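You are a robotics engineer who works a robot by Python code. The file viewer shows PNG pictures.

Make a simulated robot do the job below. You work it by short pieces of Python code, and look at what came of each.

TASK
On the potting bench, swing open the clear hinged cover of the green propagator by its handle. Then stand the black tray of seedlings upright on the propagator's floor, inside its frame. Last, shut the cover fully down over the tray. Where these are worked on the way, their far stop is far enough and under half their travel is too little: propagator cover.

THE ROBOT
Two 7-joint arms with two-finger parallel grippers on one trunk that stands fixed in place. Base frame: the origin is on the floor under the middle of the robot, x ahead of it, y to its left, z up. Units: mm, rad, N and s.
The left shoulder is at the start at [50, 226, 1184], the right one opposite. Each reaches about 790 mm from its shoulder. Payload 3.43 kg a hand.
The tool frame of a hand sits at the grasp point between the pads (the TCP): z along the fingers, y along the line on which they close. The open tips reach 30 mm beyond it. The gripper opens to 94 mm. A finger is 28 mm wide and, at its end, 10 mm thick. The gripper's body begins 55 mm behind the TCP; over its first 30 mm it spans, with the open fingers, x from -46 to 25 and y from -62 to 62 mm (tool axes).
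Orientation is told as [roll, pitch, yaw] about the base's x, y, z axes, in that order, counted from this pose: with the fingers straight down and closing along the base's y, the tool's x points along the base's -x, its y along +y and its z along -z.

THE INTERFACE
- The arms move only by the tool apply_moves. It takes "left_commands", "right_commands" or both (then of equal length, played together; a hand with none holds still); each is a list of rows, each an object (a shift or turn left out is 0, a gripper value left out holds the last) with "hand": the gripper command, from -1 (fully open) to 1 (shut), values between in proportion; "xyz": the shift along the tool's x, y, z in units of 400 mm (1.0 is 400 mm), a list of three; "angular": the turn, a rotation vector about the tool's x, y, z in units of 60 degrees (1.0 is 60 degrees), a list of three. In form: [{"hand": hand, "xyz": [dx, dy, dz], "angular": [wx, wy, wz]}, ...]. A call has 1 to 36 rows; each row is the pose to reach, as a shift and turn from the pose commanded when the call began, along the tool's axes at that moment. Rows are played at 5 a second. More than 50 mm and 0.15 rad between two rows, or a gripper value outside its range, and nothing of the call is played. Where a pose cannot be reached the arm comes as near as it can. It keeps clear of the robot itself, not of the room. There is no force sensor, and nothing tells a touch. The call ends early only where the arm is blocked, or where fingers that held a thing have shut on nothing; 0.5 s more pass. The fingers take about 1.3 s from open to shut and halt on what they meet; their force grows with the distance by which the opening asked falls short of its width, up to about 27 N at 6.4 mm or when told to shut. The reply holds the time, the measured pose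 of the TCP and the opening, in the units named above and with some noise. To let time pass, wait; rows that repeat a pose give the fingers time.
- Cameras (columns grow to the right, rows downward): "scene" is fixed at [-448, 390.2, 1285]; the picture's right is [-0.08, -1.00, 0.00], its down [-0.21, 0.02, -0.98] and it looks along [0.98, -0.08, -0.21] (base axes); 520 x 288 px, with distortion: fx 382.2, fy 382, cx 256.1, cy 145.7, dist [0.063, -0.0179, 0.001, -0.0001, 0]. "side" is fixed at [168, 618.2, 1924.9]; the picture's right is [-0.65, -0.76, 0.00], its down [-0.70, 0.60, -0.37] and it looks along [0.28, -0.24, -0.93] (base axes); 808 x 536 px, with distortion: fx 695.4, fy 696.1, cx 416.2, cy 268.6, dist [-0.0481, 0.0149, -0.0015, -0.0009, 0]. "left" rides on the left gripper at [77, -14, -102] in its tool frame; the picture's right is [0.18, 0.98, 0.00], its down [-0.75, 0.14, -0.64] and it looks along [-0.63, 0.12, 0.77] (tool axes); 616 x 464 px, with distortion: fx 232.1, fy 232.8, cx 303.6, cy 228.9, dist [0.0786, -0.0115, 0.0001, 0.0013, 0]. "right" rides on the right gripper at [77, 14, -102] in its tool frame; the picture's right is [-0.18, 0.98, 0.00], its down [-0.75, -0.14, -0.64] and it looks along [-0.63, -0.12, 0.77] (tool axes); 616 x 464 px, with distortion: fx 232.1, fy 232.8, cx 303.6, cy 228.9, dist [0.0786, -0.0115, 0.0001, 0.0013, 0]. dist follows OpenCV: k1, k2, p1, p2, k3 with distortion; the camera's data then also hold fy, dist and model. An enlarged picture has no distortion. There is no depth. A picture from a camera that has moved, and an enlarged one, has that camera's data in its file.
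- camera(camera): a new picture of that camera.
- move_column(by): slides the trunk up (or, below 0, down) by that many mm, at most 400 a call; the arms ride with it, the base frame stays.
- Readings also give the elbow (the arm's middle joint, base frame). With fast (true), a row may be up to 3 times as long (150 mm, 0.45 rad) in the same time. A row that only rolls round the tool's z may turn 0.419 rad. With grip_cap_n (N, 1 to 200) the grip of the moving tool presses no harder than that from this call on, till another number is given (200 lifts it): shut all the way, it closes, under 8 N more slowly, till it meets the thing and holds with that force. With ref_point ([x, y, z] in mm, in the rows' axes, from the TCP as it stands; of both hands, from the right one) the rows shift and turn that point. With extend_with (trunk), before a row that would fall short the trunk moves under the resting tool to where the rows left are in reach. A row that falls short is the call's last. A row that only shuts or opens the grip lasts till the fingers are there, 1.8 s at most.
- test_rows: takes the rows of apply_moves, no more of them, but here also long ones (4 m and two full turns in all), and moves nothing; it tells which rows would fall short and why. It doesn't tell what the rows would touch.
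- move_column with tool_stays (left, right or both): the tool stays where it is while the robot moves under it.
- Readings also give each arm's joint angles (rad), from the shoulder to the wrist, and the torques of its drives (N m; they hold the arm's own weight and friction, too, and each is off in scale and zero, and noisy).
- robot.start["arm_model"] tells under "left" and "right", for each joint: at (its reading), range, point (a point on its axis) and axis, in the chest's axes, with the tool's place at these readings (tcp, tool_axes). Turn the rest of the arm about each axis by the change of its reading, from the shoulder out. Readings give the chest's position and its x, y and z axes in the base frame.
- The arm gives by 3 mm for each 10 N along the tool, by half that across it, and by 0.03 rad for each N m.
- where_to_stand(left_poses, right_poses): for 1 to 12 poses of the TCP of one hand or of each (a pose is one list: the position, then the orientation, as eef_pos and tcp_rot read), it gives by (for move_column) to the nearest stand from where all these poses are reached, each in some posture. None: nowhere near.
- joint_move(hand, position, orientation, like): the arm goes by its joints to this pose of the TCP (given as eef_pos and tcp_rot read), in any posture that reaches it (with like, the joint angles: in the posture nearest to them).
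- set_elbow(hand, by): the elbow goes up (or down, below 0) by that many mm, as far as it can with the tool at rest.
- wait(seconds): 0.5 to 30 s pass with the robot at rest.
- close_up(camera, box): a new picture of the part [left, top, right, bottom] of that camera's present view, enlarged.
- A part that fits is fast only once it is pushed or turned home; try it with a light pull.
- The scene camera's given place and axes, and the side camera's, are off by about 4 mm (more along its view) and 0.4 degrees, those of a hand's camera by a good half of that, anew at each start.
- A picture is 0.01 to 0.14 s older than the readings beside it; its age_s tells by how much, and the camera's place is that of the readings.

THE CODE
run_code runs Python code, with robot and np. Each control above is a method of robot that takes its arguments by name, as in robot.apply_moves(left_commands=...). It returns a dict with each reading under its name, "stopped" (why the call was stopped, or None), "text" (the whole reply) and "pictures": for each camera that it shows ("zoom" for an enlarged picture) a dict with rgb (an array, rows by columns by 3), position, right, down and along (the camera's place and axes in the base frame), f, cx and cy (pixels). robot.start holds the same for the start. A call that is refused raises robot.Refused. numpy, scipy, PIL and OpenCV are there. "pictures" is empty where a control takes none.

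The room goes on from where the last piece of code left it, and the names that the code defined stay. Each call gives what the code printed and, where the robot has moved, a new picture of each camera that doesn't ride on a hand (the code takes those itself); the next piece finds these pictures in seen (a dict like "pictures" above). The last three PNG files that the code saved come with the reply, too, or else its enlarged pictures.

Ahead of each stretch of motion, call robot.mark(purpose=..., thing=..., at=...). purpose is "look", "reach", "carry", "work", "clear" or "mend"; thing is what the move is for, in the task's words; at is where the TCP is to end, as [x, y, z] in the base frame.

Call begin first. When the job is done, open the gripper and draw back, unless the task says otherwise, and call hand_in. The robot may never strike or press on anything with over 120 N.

Request:
begin()

```text
The code runs in /workdir/runs/start0.
clock: 0.0
left_eef_pos: [190.1, 210.6, 1295.5]
left_tcp_rot: [-0.001, 0.0, 0.001]
left_gripper_width: 93.9
left_joint angles: [0.166, 2.309, 0.848, 2.1, -0.379, 1.805, -2.161]
left_joint torques: [1.7, 4.25, 2.46, -4.35, 0.04, 0.0, -0.01]
left_elbow: [30.0, 440.5, 1398.1]
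right_eef_pos: [340.4, 66.4, 1253.3]
right_tcp_rot: [0.0, 0.0, 0.001]
right_gripper_width: 94.1
right_joint angles: [2.04, -0.012, -1.232, 1.375, -1.14, 1.953, -1.587]
right_joint torques: [10.91, 2.49, 5.42, -1.27, 0.04, 0.06, -0.07]
right_elbow: [316.1, -203.2, 1326.9]
trunk travel left (down, up): [-212.0, 55.0]
chest position: [0.9, 0.1, 1184.4]
chest axes: [[1.0, 0.0, 0.0], [0.0, 1.0, 0.0], [0.0, 0.0, 1.0]]
at 0 s; pictures: scene, side
```

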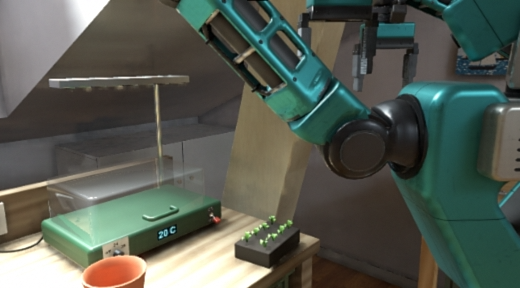

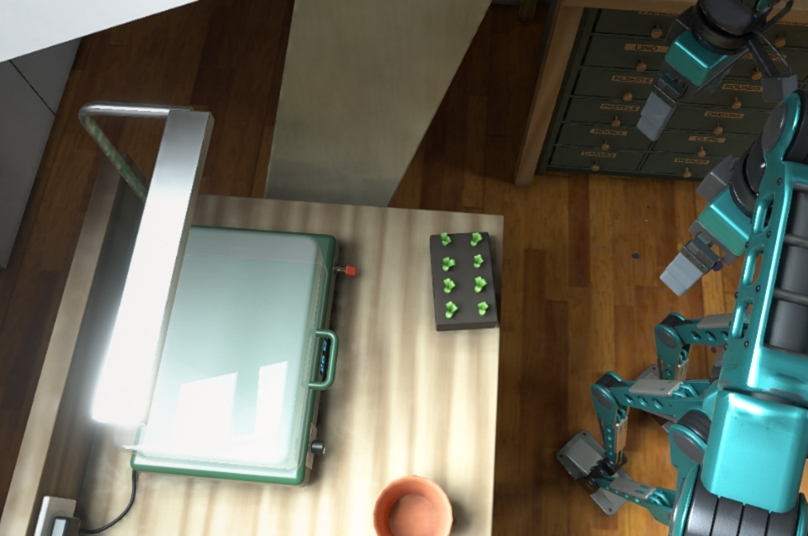

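```python
import numpy as np
from PIL import Image
s=robot.start
for k,v in s.items():
    if k not in('pictures',): print(k,v)
for k,p in s['pictures'].items():
    print(k,{a:b for a,b in p.items() if a!='rgb'})
def save(p,n): Image.fromarray(np.asarray(p['rgb']).astype(np.uint8)).save(n)
r=robot.close_up(camera='scene',box=[20,60,340,288]); z1=r['pictures']['zoom']; save(z1,'z1.png'); print({a:b for a,b in z1.items() if a!='rgb'}, z1['rgb'].shape)
r=robot.close_up(camera='side',box=[60,80,530,536]); z2=r['pictures']['zoom']; save(z2,'z2.png'); print({a:b for a,b in z2.items() if a!='rgb'}, z2['rgb'].shape)
```

```text
stopped None
text clock: 0.0
left_eef_pos: [190.1, 210.6, 1295.5]
left_tcp_rot: [-0.001, 0.0, 0.001]
left_gripper_width: 93.9
left_joint angles: [0.166, 2.309, 0.848, 2.1, -0.379, 1.805, -2.161]
left_joint torques: [1.7, 4.25, 2.46, -4.35, 0.04, 0.0, -0.01]
left_elbow: [30.0, 440.5, 1398.1]
right_eef_pos: [340.4, 66.4, 1253.3]
right_tcp_rot: [0.0, 0.0, 0.001]
right_gripper_width: 94.1
right_joint angles: [2.04, -0.012, -1.232, 1.375, -1.14, 1.953, -1.587]
right_joint torques: [10.91, 2.49, 5.42, -1.27, 0.04, 0.06, -0.07]
right_elbow: [316.1, -203.2, 1326.9]
trunk travel left (down, up): [-212.0, 55.0]
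chest position: [0.9, 0.1, 1184.4]
chest axes: [[1.0, 0.0, 0.0], [0.0, 1.0, 0.0], [0.0, 0.0, 1.0]]
clock 0.0
left_eef_pos [190.1, 210.6, 1295.5]
left_tcp_rot [-0.001, 0.0, 0.001]
left_gripper_width 93.9
left_joint angles [0.166, 2.309, 0.848, 2.1, -0.379, 1.805, -2.161]
left_joint torques [1.7, 4.25, 2.46, -4.35, 0.04, 0.0, -0.01]
left_elbow [30.0, 440.5, 1398.1]
right_eef_pos [340.4, 66.4, 1253.3]
right_tcp_rot [0.0, 0.0, 0.001]
right_gripper_width 94.1
right_joint angles [2.04, -0.012, -1.232, 1.375, -1.14, 1.953, -1.587]
right_joint torques [10.91, 2.49, 5.42, -1.27, 0.04, 0.06, -0.07]
right_elbow [316.1, -203.2, 1326.9]
trunk travel left (down, up) [-212.0, 55.0]
chest position [0.9, 0.1, 1184.4]
chest axes [[1.0, 0.0, 0.0], [0.0, 1.0, 0.0], [0.0, 0.0, 1.0]]
arm_model {'left': {'at': [0.16546, 2.30855, 0.84753, 2.09928, -0.37891, 1.80502, -2.16019], 'range': [[-1.15192, 2.96706], [-0.40143, 2.56563], [-2.56563, 2.56563], [0.03491, 2.51327], [-2.86234, 2.86234], [-2.00713, 2.00713], [-3.00197, 3.00197]], 'point': [[50.0, 161.2, 0.0], [50.0, 225.6, 0.0], [39.9, 293.1, 60.5], [27.6, 440.3, 214.7], [82.2, 372.0, 254.6], [190.3, 210.3, 301.0], [190.3, 210.3, 246.0]], 'axis': [[0.0, -1.0, 0.0], [0.9864, 0.0, 0.1646], [0.1107, -0.74, -0.6634], [0.82, 0.4452, -0.3597], [-0.5408, 0.8085, -0.2321], [0.8312, 0.556, 0.0001], [-0.0001, 0.0, 1.0]], 'slides': [False, False, False, False, False, False, False], 'tcp': [190.3, 210.3, 111.0], 'tool_axes': [[-1.0, 0.0, -0.0001], [0.0, 1.0, 0.0], [0.0001, 0.0, -1.0]]}, 'right': {'at': [2.04081, -0.01169, -1.23185, 1.37602, -1.139, 1.95355, -1.5872], 'range': [[-1.15192, 2.96706], [-0.40143, 2.56563], [-2.56563, 2.56563], [0.03491, 2.51327], [-2.86234, 2.86234], [-2.00713, 2.00713], [-3.00197, 3.00197]], 'point': [[50.0, -161.2, 0.0], [50.0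, -225.6, 0.0], [131.3, -224.6, 41.3], [317.6, -203.2, 143.4], [337.2, -119.4, 186.3], [340.2, 66.0, 261.0], [340.2, 66.0, 206.0]], 'axis': [[0.0, -1.0, 0.0], [0.4528, 0.0, -0.8916], [0.8915, 0.0117, 0.4528], [-0.4236, -0.3325, 0.8426], [0.0151, 0.9274, 0.3737], [-0.9999, 0.0162, 0.0003], [-0.0003, 0.0002, -1.0]], 'slides': [False, False, False, False, False, False, False], 'tcp': [340.1, 66.1, 71.0], 'tool_axes': [[-1.0, -0.0003, 0.0003], [-0.0003, 1.0, 0.0002], [-0.0003, 0.0002, -1.0]]}}
scene {'position': array([-448. ,  390.2, 1285. ]), 'right': array([-0.0779, -0.997 ,  0.    ]), 'down': array([-0.2058,  0.0161, -0.9785]), 'along': array([ 0.9755, -0.0763, -0.2064]), 'f': 382.2, 'cx': 256.1, 'cy': 145.7, 'fy': 382.0, 'dist': array([ 0.063 , -0.0179,  0.001 , -0.0001,  0.    ]), 'model': 'radial', 'age_s': 0.074}
right {'position': array([ 263.1,   80.3, 1356.5]), 'right': array([1.838e-01, 9.830e-01, 2.000e-04]), 'down': array([ 0.7536, -0.1411,  0.642 ]), 'along': array([ 0.6311, -0.1179, -0.7667]), 'f': 232.1, 'cx': 303.6, 'cy': 228.9, 'fy': 232.8, 'dist': array([ 0.0786, -0.0115,  0.0001,  0.0013,  0.    ]), 'model': 'radial', 'age_s': 0.021}
left {'position': array([ 112.8,  195.7, 1397.3]), 'right': array([-1.846e-01,  9.828e-01, -3.000e-04]), 'down': array([0.753 , 0.1417, 0.6426]), 'along': array([ 0.6316,  0.1184, -0.7663]), 'f': 232.1, 'cx': 303.6, 'cy': 228.9, 'fy': 232.8, 'dist': array([ 0.0786, -0.0115,  0.0001,  0.0013,  0.    ]), 'model': 'radial', 'age_s': 0.029}
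side {'position': array([ 168. ,  618.2, 1924.9]), 'right': array([-0.651 , -0.7591,  0.    ]), 'down': array([-0.7043,  0.604 , -0.373 ]), 'along': array([ 0.2831, -0.2428, -0.9278]), 'f': 695.4, 'cx': 416.2, 'cy': 268.6, 'fy': 696.1, 'dist': array([-0.0481,  0.0149, -0.0015, -0.0009,  0.    ]), 'model': 'radial', 'age_s': 0.103}
{'position': array([-448. ,  390.2, 1285. ]), 'right': array([-0.0779, -0.997 ,  0.    ]), 'down': array([-0.2058,  0.0161, -0.9785]), 'along': array([ 0.9755, -0.0763, -0.2064]), 'f': 488.4, 'cx': 332.6, 'cy': 109.0, 'age_s': 0.074} (289, 520, 3)
{'position': array([ 168. ,  618.2, 1924.9]), 'right': array([-0.651 , -0.7591,  0.    ]), 'down': array([-0.7043,  0.604 , -0.373 ]), 'along': array([ 0.2831, -0.2428, -0.9278]), 'f': 809.2, 'cx': 494.7, 'cy': 221.5, 'age_s': 0.103} (539, 808, 3)
at 0 s; pictures: z1.png, z2.png
```

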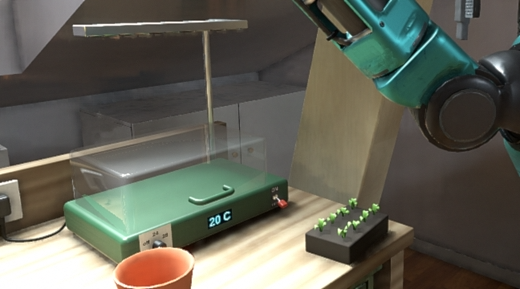

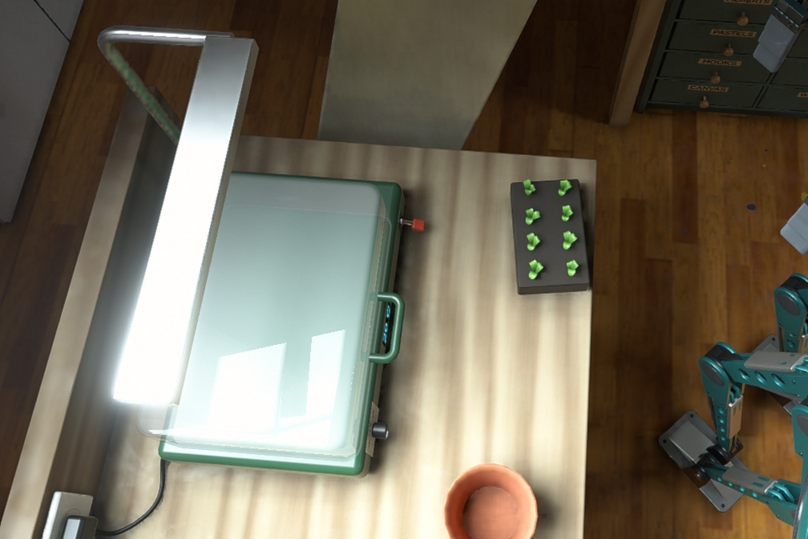

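```python
save(s['pictures']['left'],'l.png'); save(s['pictures']['right'],'r.png')
def zoom(cam,box,name=None,scale=1):
    r=robot.close_up(camera=cam,box=box); z=r['pictures']['zoom']
    if name:
        im=Image.fromarray(np.asarray(z['rgb']).astype(np.uint8))
        if scale!=1: im=im.resize((im.width*scale,im.height*scale),Image.LANCZOS)
        im.save(name)
    return z
z3=zoom('scene',[30,150,230,270],'z3.png',2)
print({a:b for a,b in z3.items() if a!='rgb'})
```

```text
{'position': array([-448. ,  390.2, 1285. ]), 'right': array([-0.0779, -0.997 ,  0.    ]), 'down': array([-0.2058,  0.0161, -0.9785]), 'along': array([ 0.9755, -0.0763, -0.2064]), 'f': 925.1, 'cx': 559.6, 'cy': -10.0, 'age_s': 0.074}
at 0 s; pictures: l.png, r.png, z3.png
```

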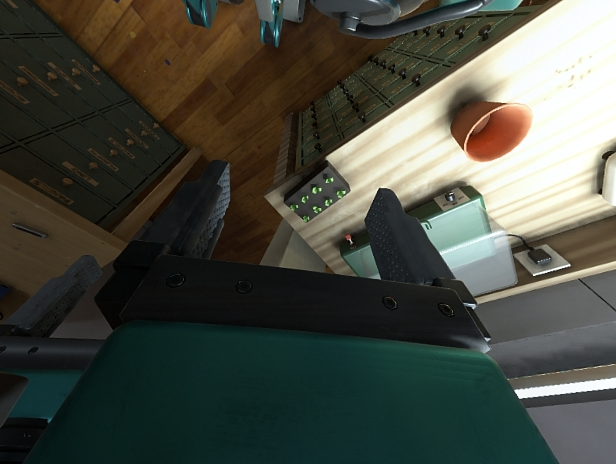

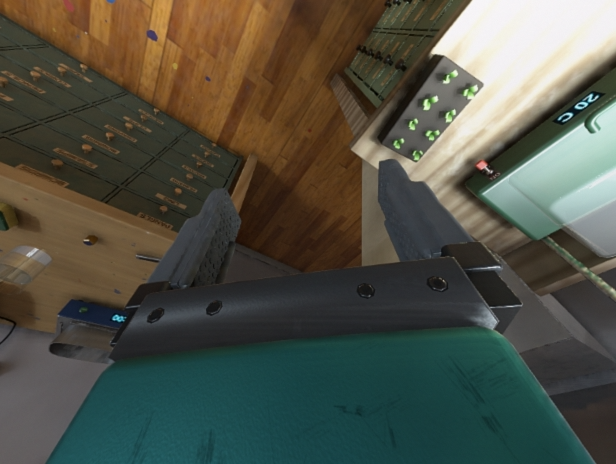

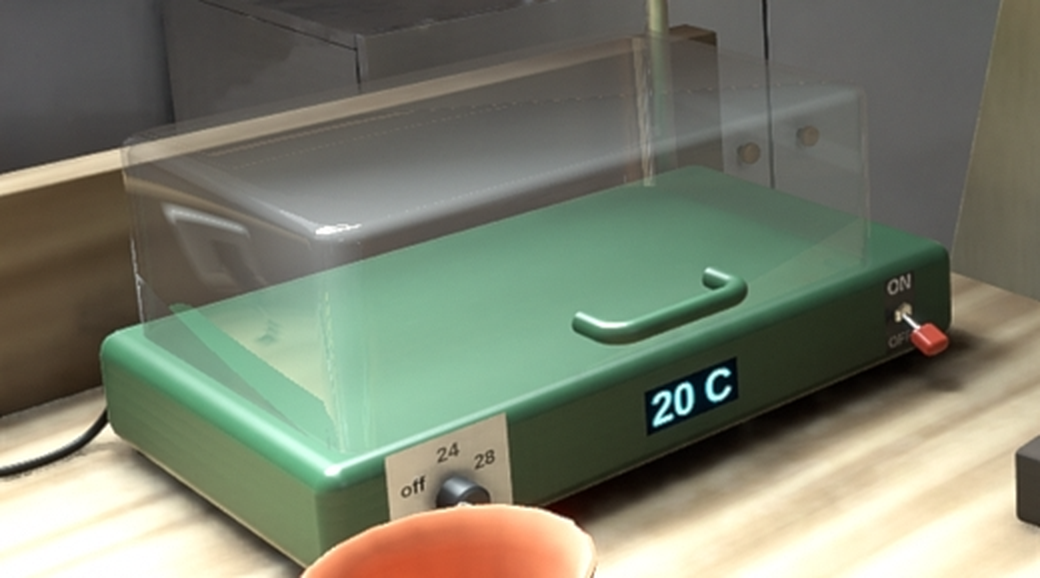

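```python
import cv2
def ray(p,uv):
    u,v=uv
    fx=p['f']; fy=p.get('fy',fx)
    if 'dist' in p:
        K=np.array([[fx,0,p['cx']],[0,fy,p['cy']],[0,0,1.]])
        x,y=cv2.undistortPoints(np.array([[[u,v]]],float),K,np.array(p['dist'],float))[0,0]
    else: x=(u-p['cx'])/fx; y=(v-p['cy'])/fy
    d=x*np.array(p['right'])+y*np.array(p['down'])+np.array(p['along'])
    return np.array(p['position'],float),d/np.linalg.norm(d)
def proj(p,X):
    d=np.array(X,float)-p['position']
    x=d@p['right']/(d@p['along']); y=d@p['down']/(d@p['along'])
    if 'dist' in p:
        k1,k2,p1,p2,k3=p['dist']; r2=x*x+y*y; f=1+k1*r2+k2*r2*r2+k3*r2**3
        x,y=x*f+2*p1*x*y+p2*(r2+2*x*x), y*f+p1*(r2+2*y*y)+2*p2*x*y
    return np.array([p['cx']+p['f']*x,p['cy']+p.get('fy',p['f'])*y])
def tri(*obs):
    A=np.zeros((3,3));b=np.zeros(3);rs=[]
    for p,uv in obs:
        o,d=ray(p,uv); M=np.eye(3)-np.outer(d,d);A+=M;b+=M@o;rs.append((o,M))
    X=np.linalg.solve(A,b)
    return X.round(1),[round(float(np.linalg.norm(M@(X-o))),1) for o,M in rs]
def onz(p,uv,z):
    o,d=ray(p,uv); return (o+d*(z-o[2])/d[2]).round(1)
z4=zoom('side',[260,210,400,500],'z4.png')
z5=zoom('side',[100,370,340,520],'z5.png')
z6=zoom('side',[400,205,530,345],'z6.png')
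```

```text
at 0 s; pictures: z4.png, z5.png, z6.png
```

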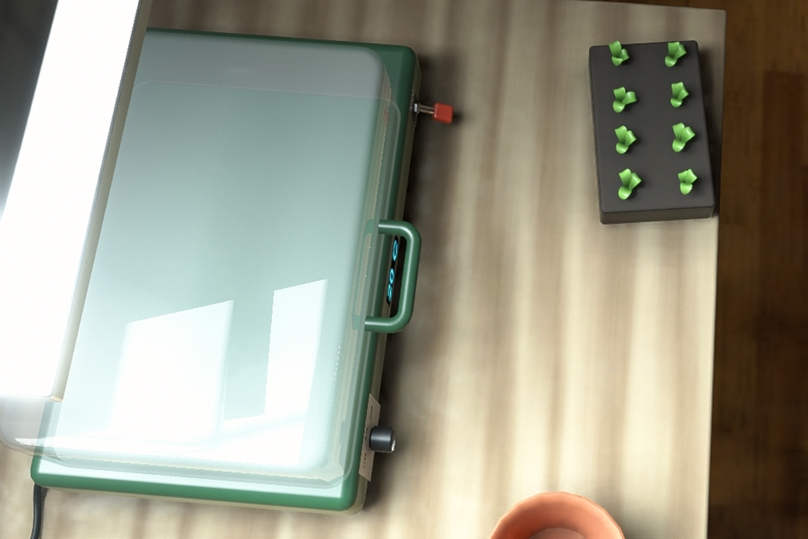

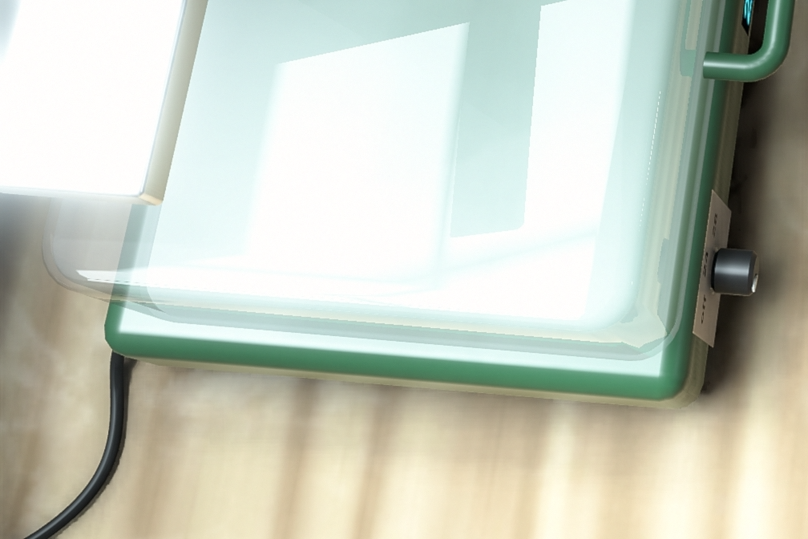

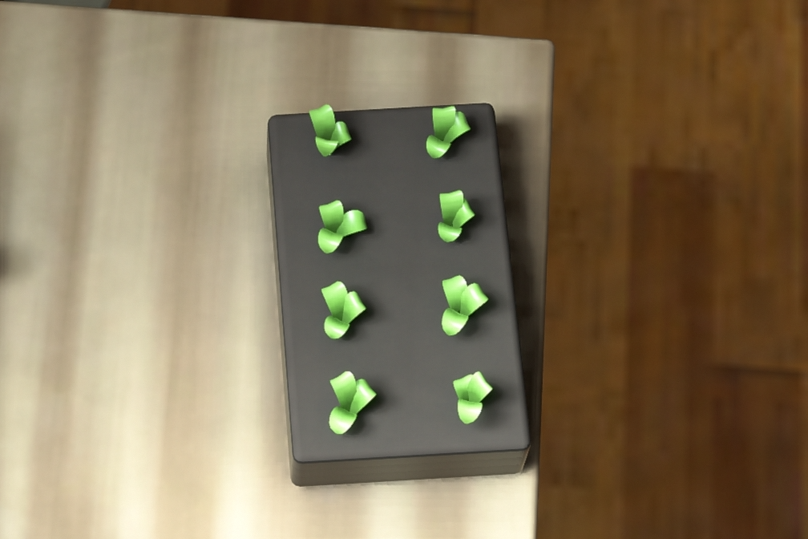

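```python
z7=zoom('scene',[225,208,330,275],'z7.png',2)
z8=zoom('right',[340,30,616,240],'z8.png',1)
z9=zoom('scene',[40,65,210,175],'z9.png',2)
```

```text
at 0 s; pictures: z7.png, z8.png, z9.png
```

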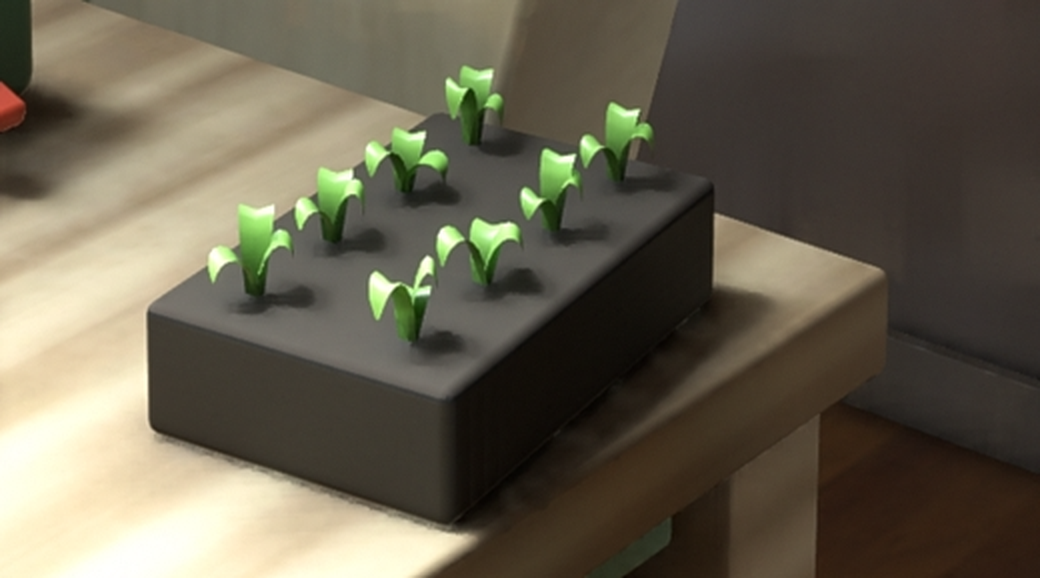

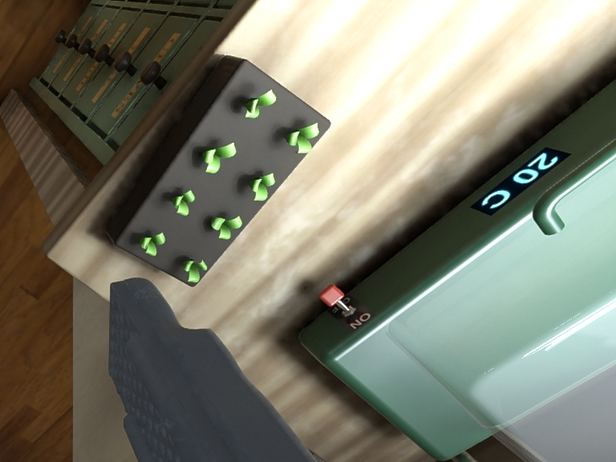

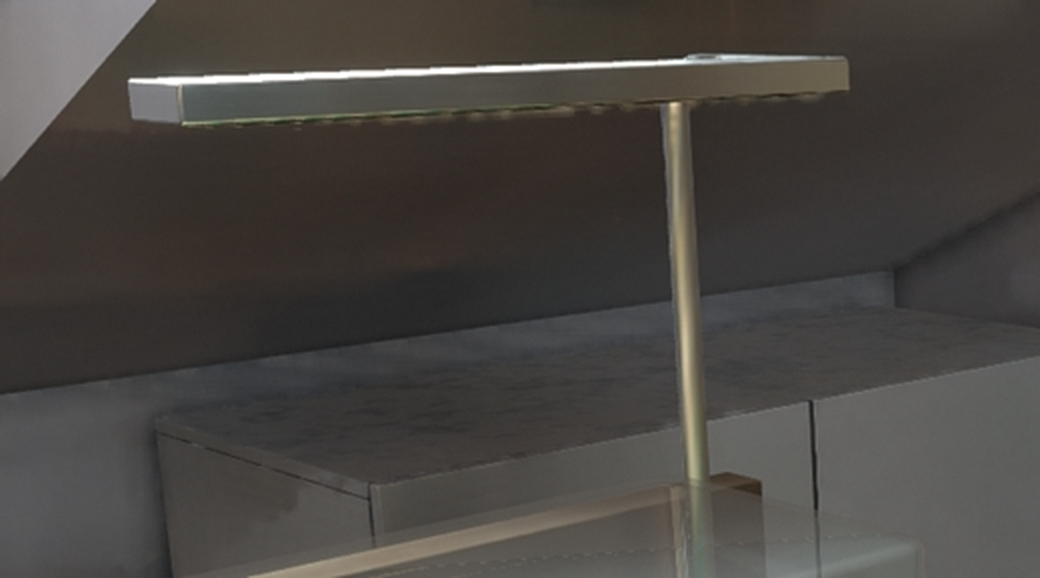

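```python
h=lambda u,v:(u/2-.25,v/2-.25)
S=s['pictures']
print('tray top near-left (far from robot)',tri((z6,(293,461)),(z7,h(149,310)),(z8,(331,123))))
print('tray top near-right',tri((z6,(529,448)),(z7,h(452,402)),(z8,(245,59))))
print('tray top far-right',tri((z6,(492,103)),(z7,h(714,182)),(z8,(114,245))))
print('tray top far-left',tri((z6,(269,117)),(z7,h(440,113)),(z8,(193,287))))
print('tray bot near-left',tri((z6,(293,486)),(z7,h(151,430))))
print('tray bot near-right',tri((z6,(523,472)),(z7,h(452,524))))
print('bench corner',tri((z6,(553,41)),(z7,h(886,270)),(z8,(46,256))))
print('switch tip',tri((z4,(444,113)),(z3,h(930,339)),(z8,(331,295))))
print('handle root R',tri((z4,(380,228)),(z3,h(708,274)),(z8,(556,228))))
print('handle root L',tri((z4,(365,324)),(z3,h(580,321))))
print('handle corner R',tri((z4,(411,233)),(z3,h(739,290))))
print('handle corner L',tri((z4,(400,323)),(z3,h(612,334))))
print('base top FR corner',tri((z4,(412,52)),(z3,h(942,246)),(z8,(333,358))))
print('base top FL corner',tri((z4,(350,503)),(z3,h(330,472))))
print('base top BL corner',tri((z4,(35,480)),(z3,h(106,340))))
print('knob',tri((z4,(393,440)),(z3,h(475,500))))
print('lamp near end front top',tri((z2,(171,405)),(z9,h(181,86))))
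print('lamp near end back top',tri((z2,(114,398)),(z9,h(129,79))))
print('lamp far end front top',tri((z2,(252,39)),(z9,h(848,58))))
print('lamp far end front bot',tri((z2,(258,49)),(z9,h(848,90))))
print('cover top FL',tri((z4,(325,468)),(z3,h(332,232))))
print('cover top FR',tri((z4,(378,48)),(z3,h(858,88))))
print('cover top BL',tri((z5,(55,275)),(z3,h(127,143))))
print('cover bot FL',tri((z4,(343,483)),(z3,h(342,452))))
print('cover bot FR',tri((z4,(395,102)),(z3,h(868,262)),(z8,(386,331))))
```

```text
tray top near-left (far from robot) (array([400.7, 376.2, 865.2]), [4.5, 2.3, 2.9])
tray top near-right (array([341.9, 299.2, 866.2]), [4.9, 1.8, 3.8])
tray top far-right (array([466.1, 205.4, 869.1]), [4.0, 0.7, 3.6])
tray top far-left (array([523.6, 281.9, 868.2]), [4.0, 1.8, 2.7])
tray bot near-left (array([396.2, 377.2, 833.2]), [2.4, 2.4])
tray bot near-right (array([336.6, 300. , 835.3]), [1.8, 1.8])
bench corner (array([480.9, 148.5, 831.7]), [3.8, 0.7, 3.4])
switch tip (array([562.5, 421.4, 859.1]), [3.6, 1.7, 2.8])
handle root R (array([493.7, 535.4, 927.3]), [4.2, 2.8, 3.7])
handle root L (array([435.7, 592.5, 929. ]), [2.2, 2.2])
handle corner R (array([470.4, 519.1, 929.3]), [2.6, 2.6])
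handle corner L (array([418.1, 572.4, 929. ]), [1.0, 1.0])
base top FR corner (array([610.7, 414.4, 898.5]), [2.8, 1.3, 2.2])
base top FL corner (array([340.9, 684.8, 899. ]), [2.1, 2.1])
base top BL corner (array([514.7, 859.2, 894.5]), [3.1, 3.1])
knob (array([362.1, 630. , 871.8]), [3.3, 3.3])
lamp near end front top (array([ 424.8,  747.5, 1250.2]), [2.8, 2.8])
lamp near end back top (array([ 459.1,  781.1, 1251.9]), [1.3, 1.3])
lamp far end front top (array([ 675.5,  496. , 1253.6]), [1.7, 1.7])
lamp far end front bot (array([ 674.3,  495.9, 1236.6]), [1.0, 1.0])
cover top FL (array([ 352.2,  677.4, 1007.9]), [1.2, 1.2])
cover top FR (array([ 581.2,  457.8, 1007.5]), [1.8, 1.8])
cover top BL (array([ 515.8,  836.9, 1002.9]), [2.7, 2.7])
cover bot FL (array([355. , 681.7, 902.1]), [0.0, 0.0])
cover bot FR (array([584.8, 455.6, 899.4]), [4.4, 1.9, 4.4])
at 0 s; pictures: none, as the robot has not moved
```

```python
def ab(X): X=np.array(X,float); return np.array([(X[0]+X[1])/2**.5,(X[1]-X[0])/2**.5,X[2]]).round(1)
def xy(a,b,z): return np.array([(a-b)/2**.5,(a+b)/2**.5,z])
P=[onz(z6,uv,867) for uv in[(293,461),(529,448),(492,103),(269,117)]]
print(P,[np.linalg.norm(P[i]-P[(i+1)%4]) for i in range(4)])
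print({a:b for a,b in z6.items() if a!='rgb'})
im=Image.fromarray(z6['rgb']).crop((240,80,580,510)).resize((340*3,430*3),Image.LANCZOS); im.save('c1.png')
z10=zoom('left',[250,130,390,235],'z10.png',2)
z11=zoom('right',[360,45,510,170],'z11.png',2)
```

```text
[array([396.8, 379.9, 867. ]), array([337.5, 302.1, 867. ]), array([462.9, 206.7, 867. ]), array([521.1, 284.9, 867. ])] [np.float64(97.82295231692812), np.float64(157.56370140359104), np.float64(97.48066474947738), np.float64(156.44644451057366)]
{'position': array([ 168. ,  618.2, 1924.9]), 'right': array([-0.651 , -0.7591,  0.    ]), 'down': array([-0.7043,  0.604 , -0.373 ]), 'along': array([ 0.2831, -0.2428, -0.9278]), 'f': 2673.1, 'cx': 215.8, 'cy': 244.4, 'age_s': 0.103}
at 0 s; pictures: c1.png, z10.png, z11.png
```

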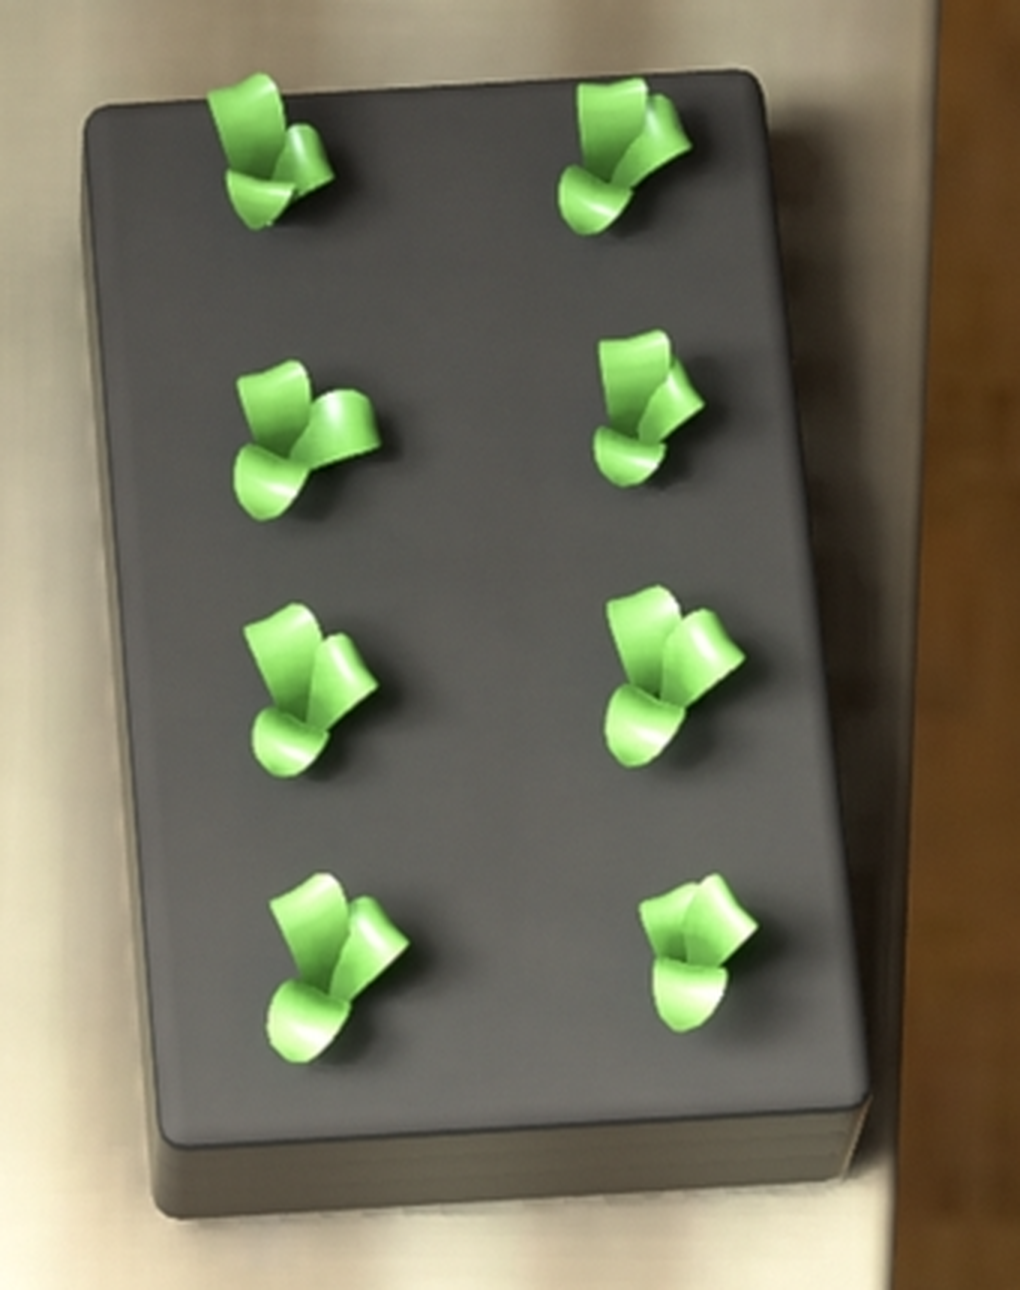

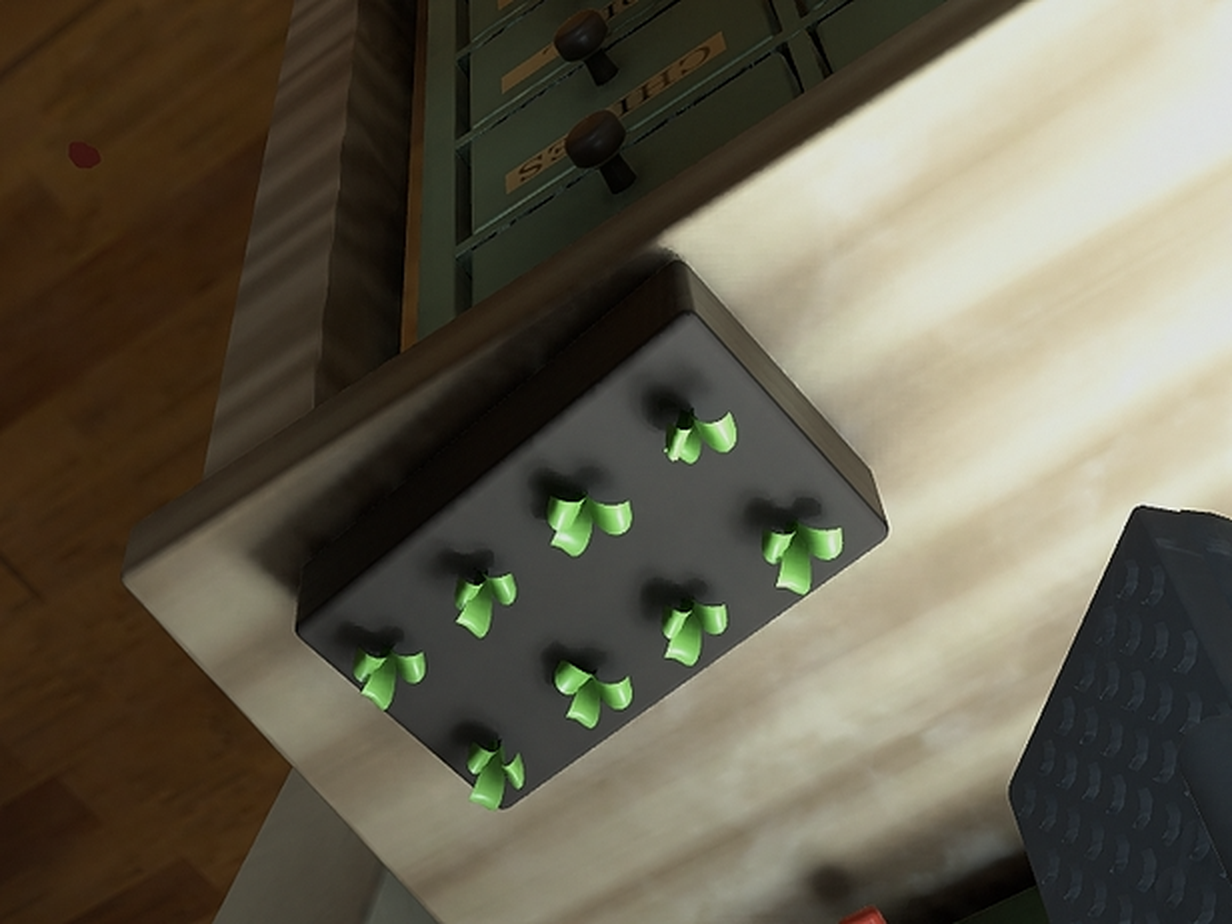

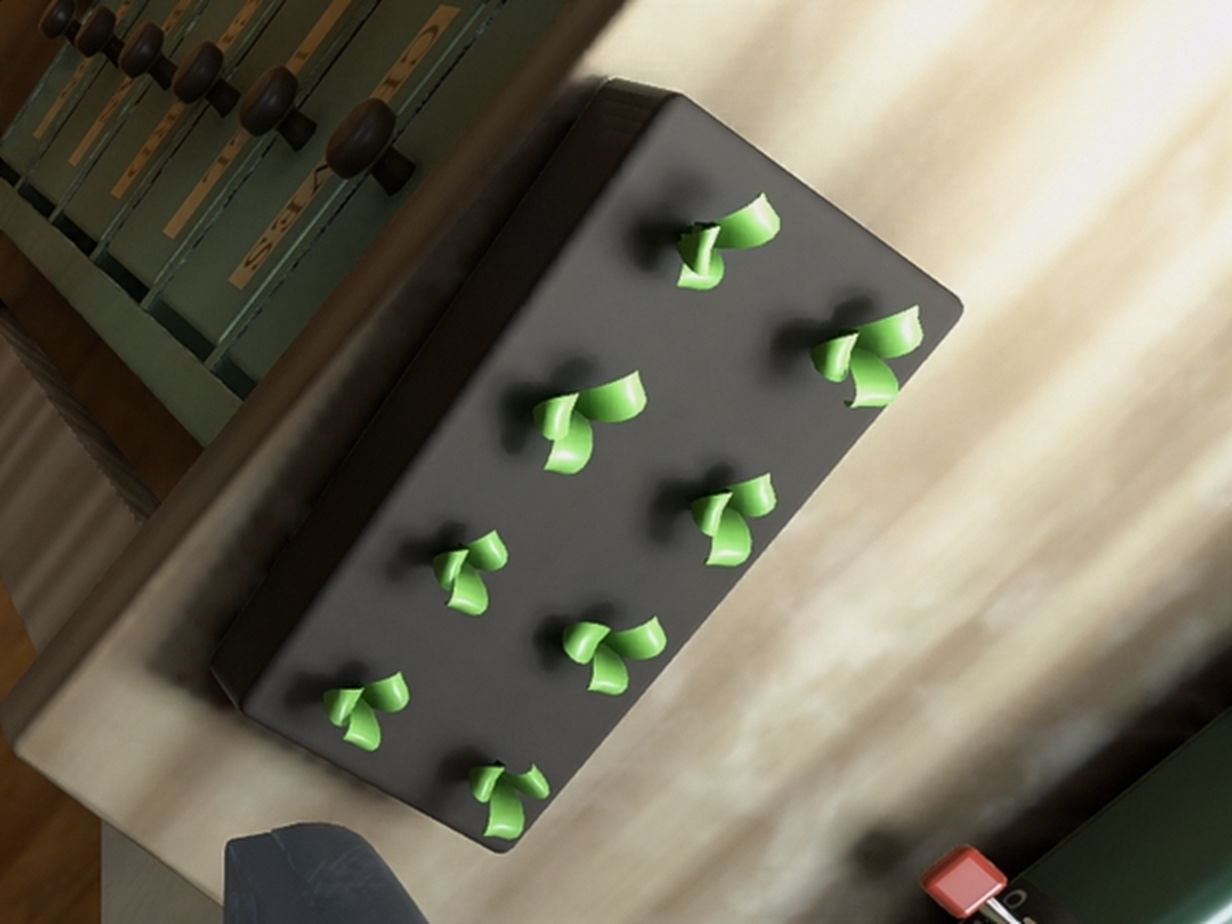

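```python
z12=zoom('scene',[35,178,135,256],'z12.png',3)
z13=zoom('scene',[140,160,230,225],'z13.png',3)
z14=zoom('right',[470,90,616,270],'z14.png',2)
```

```text
at 0 s; pictures: z12.png, z13.png, z14.png
```

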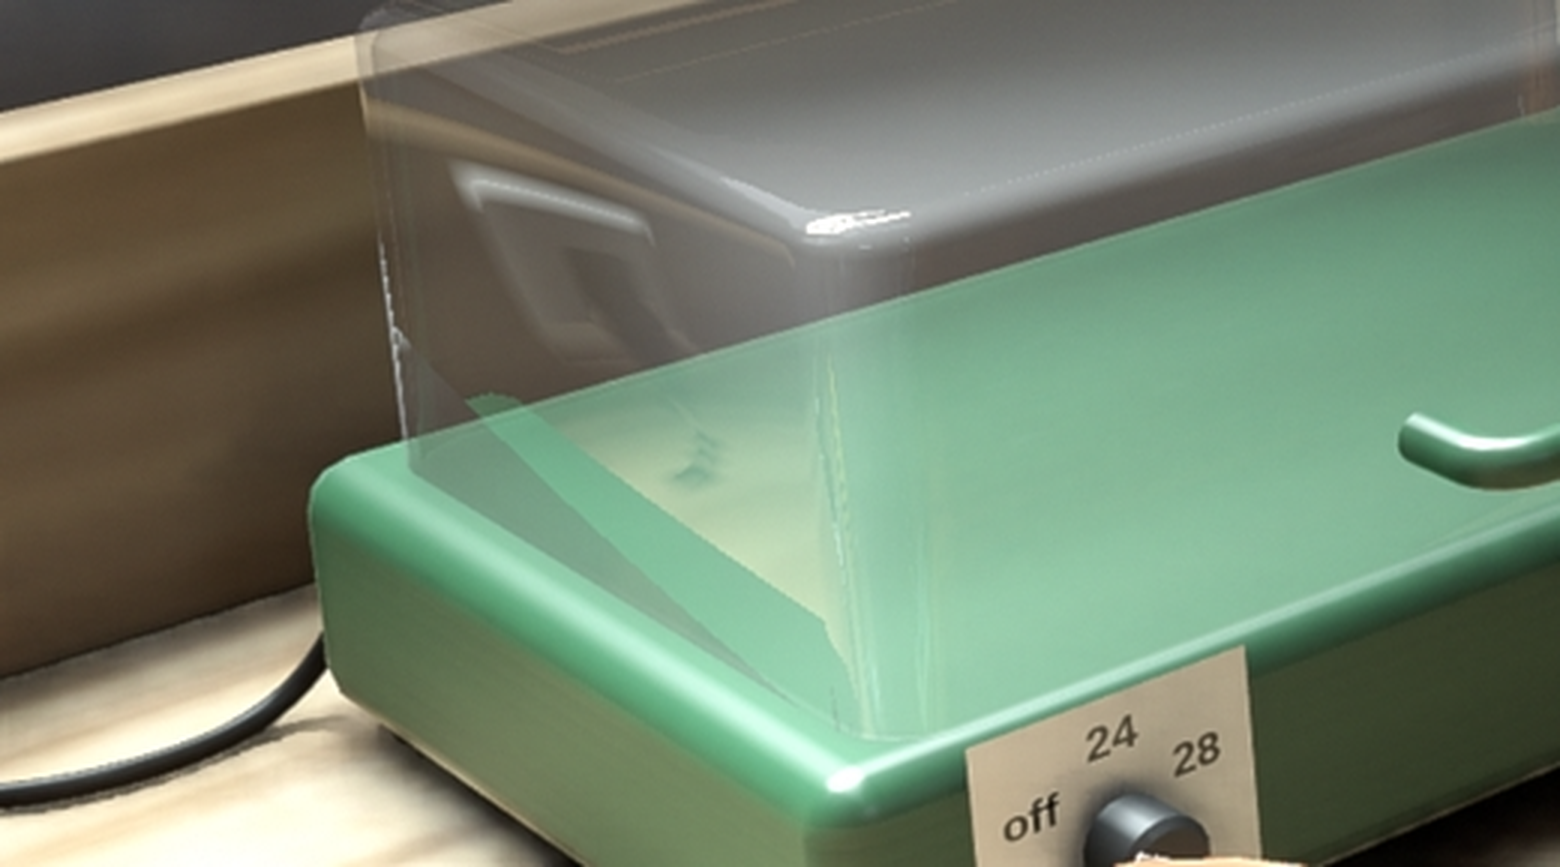

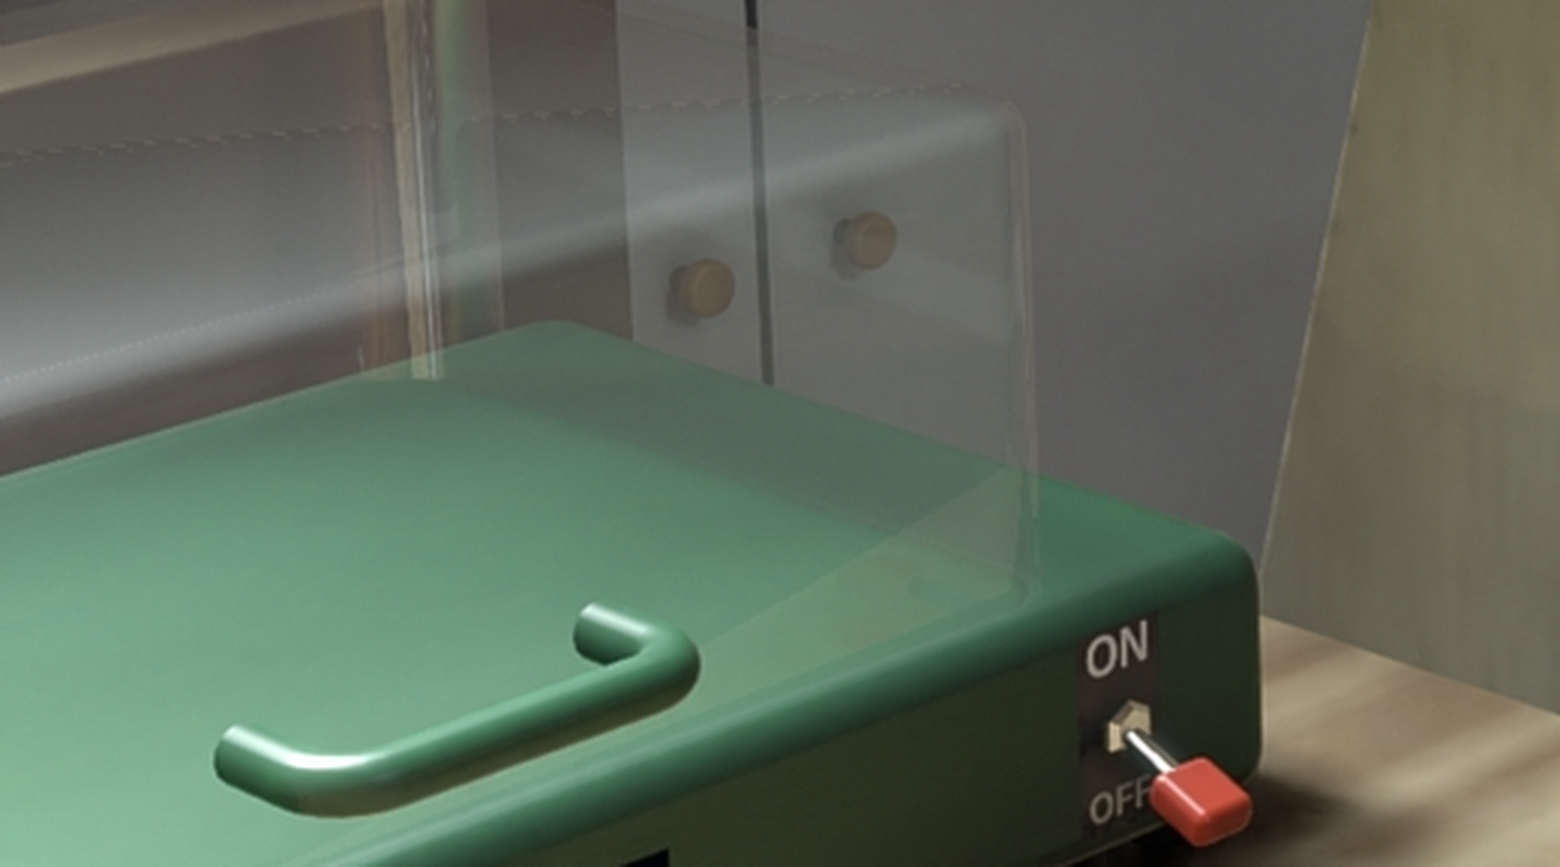

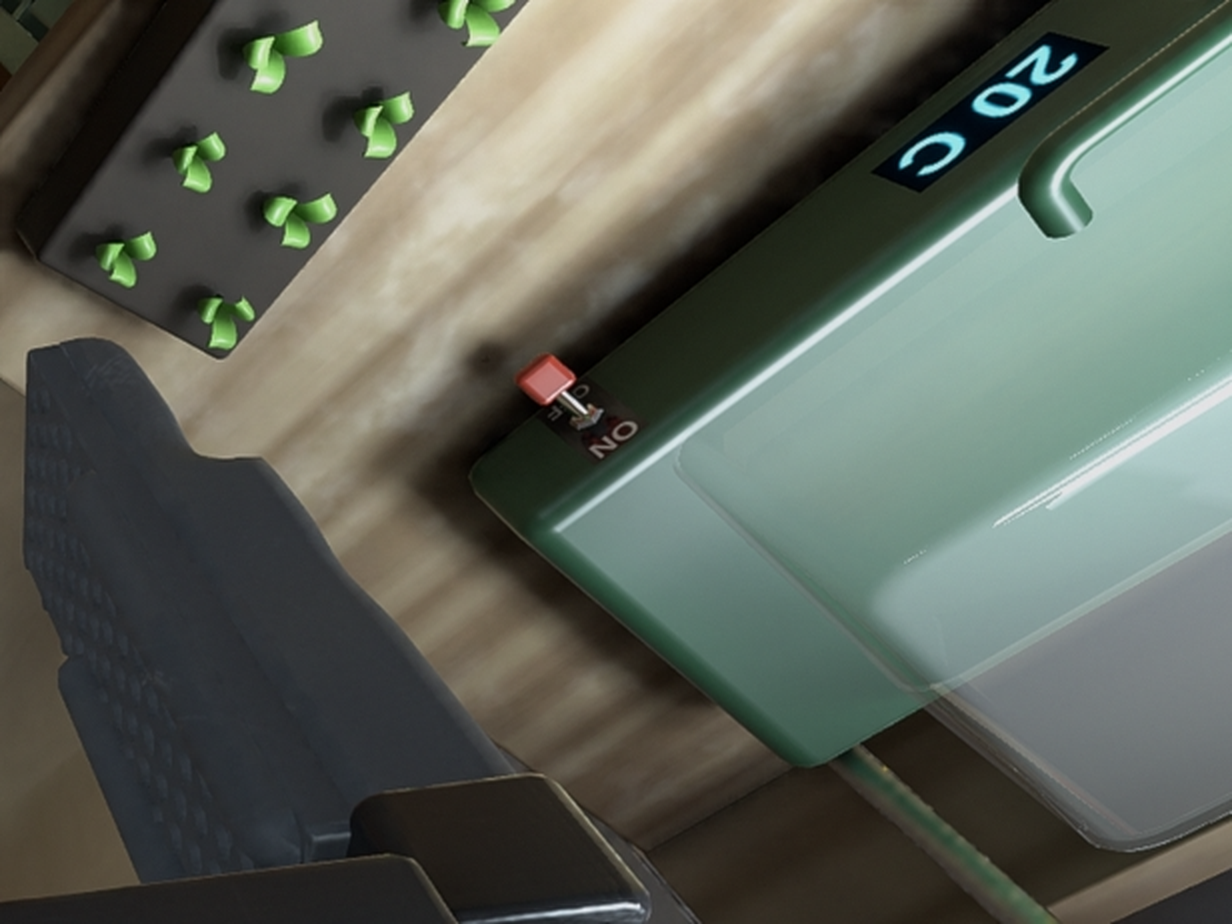

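```python
z15=zoom('scene',[290,0,440,95],'z15.png',2)
z16=zoom('side',[610,0,808,150],'z16.png',1)
z17=zoom('side',[640,140,808,310],'z17.png',1)
```

```text
at 0 s; pictures: z15.png, z16.png, z17.png
```

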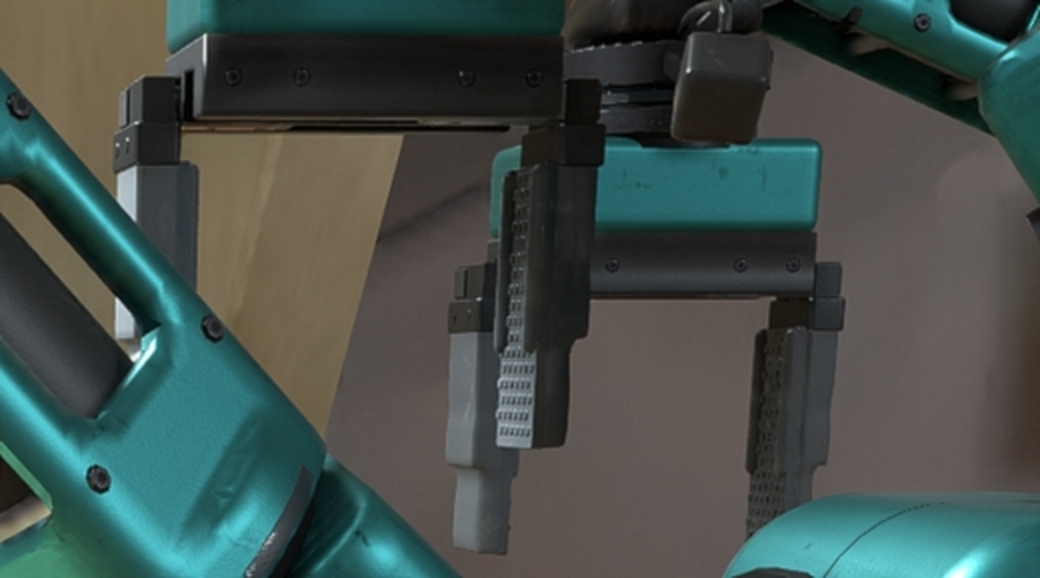

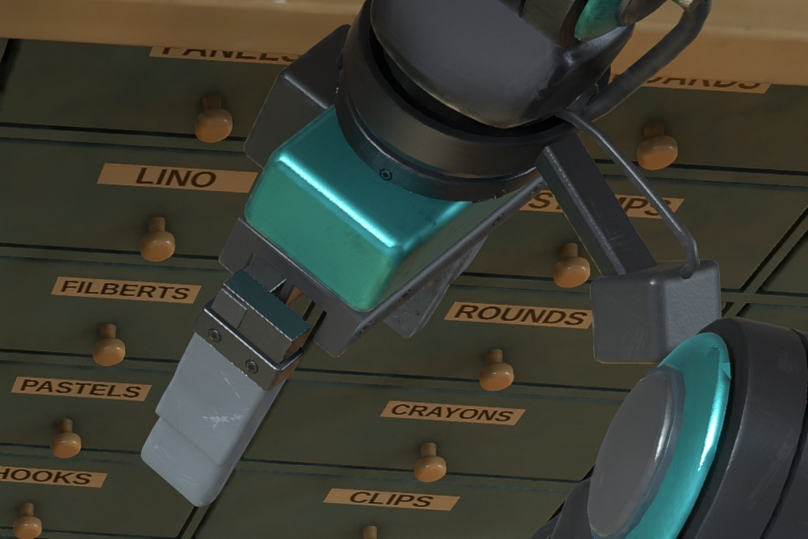

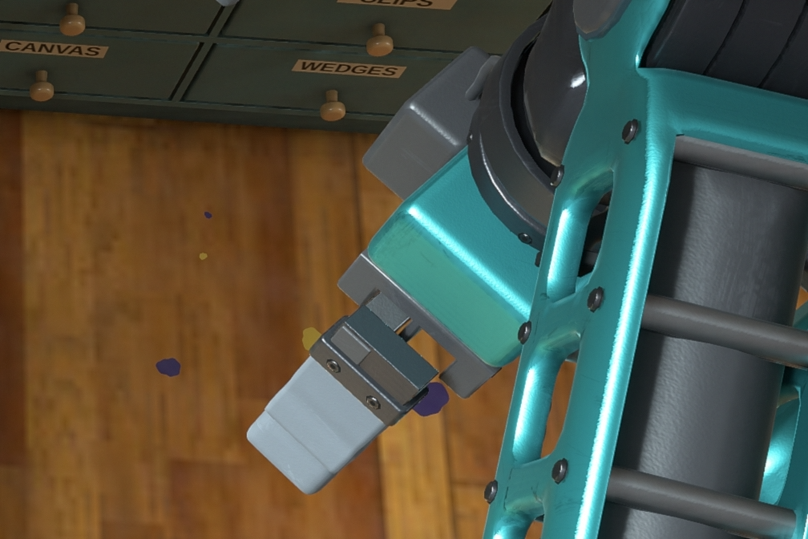

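```python
z18=zoom('left',[400,170,580,305],'z18.png',2)
z19=zoom('scene',[95,205,195,262],'z19.png',3)
z20=zoom('side',[290,320,380,480],'z20.png',2)
```

```text
at 0 s; pictures: z18.png, z19.png, z20.png
```

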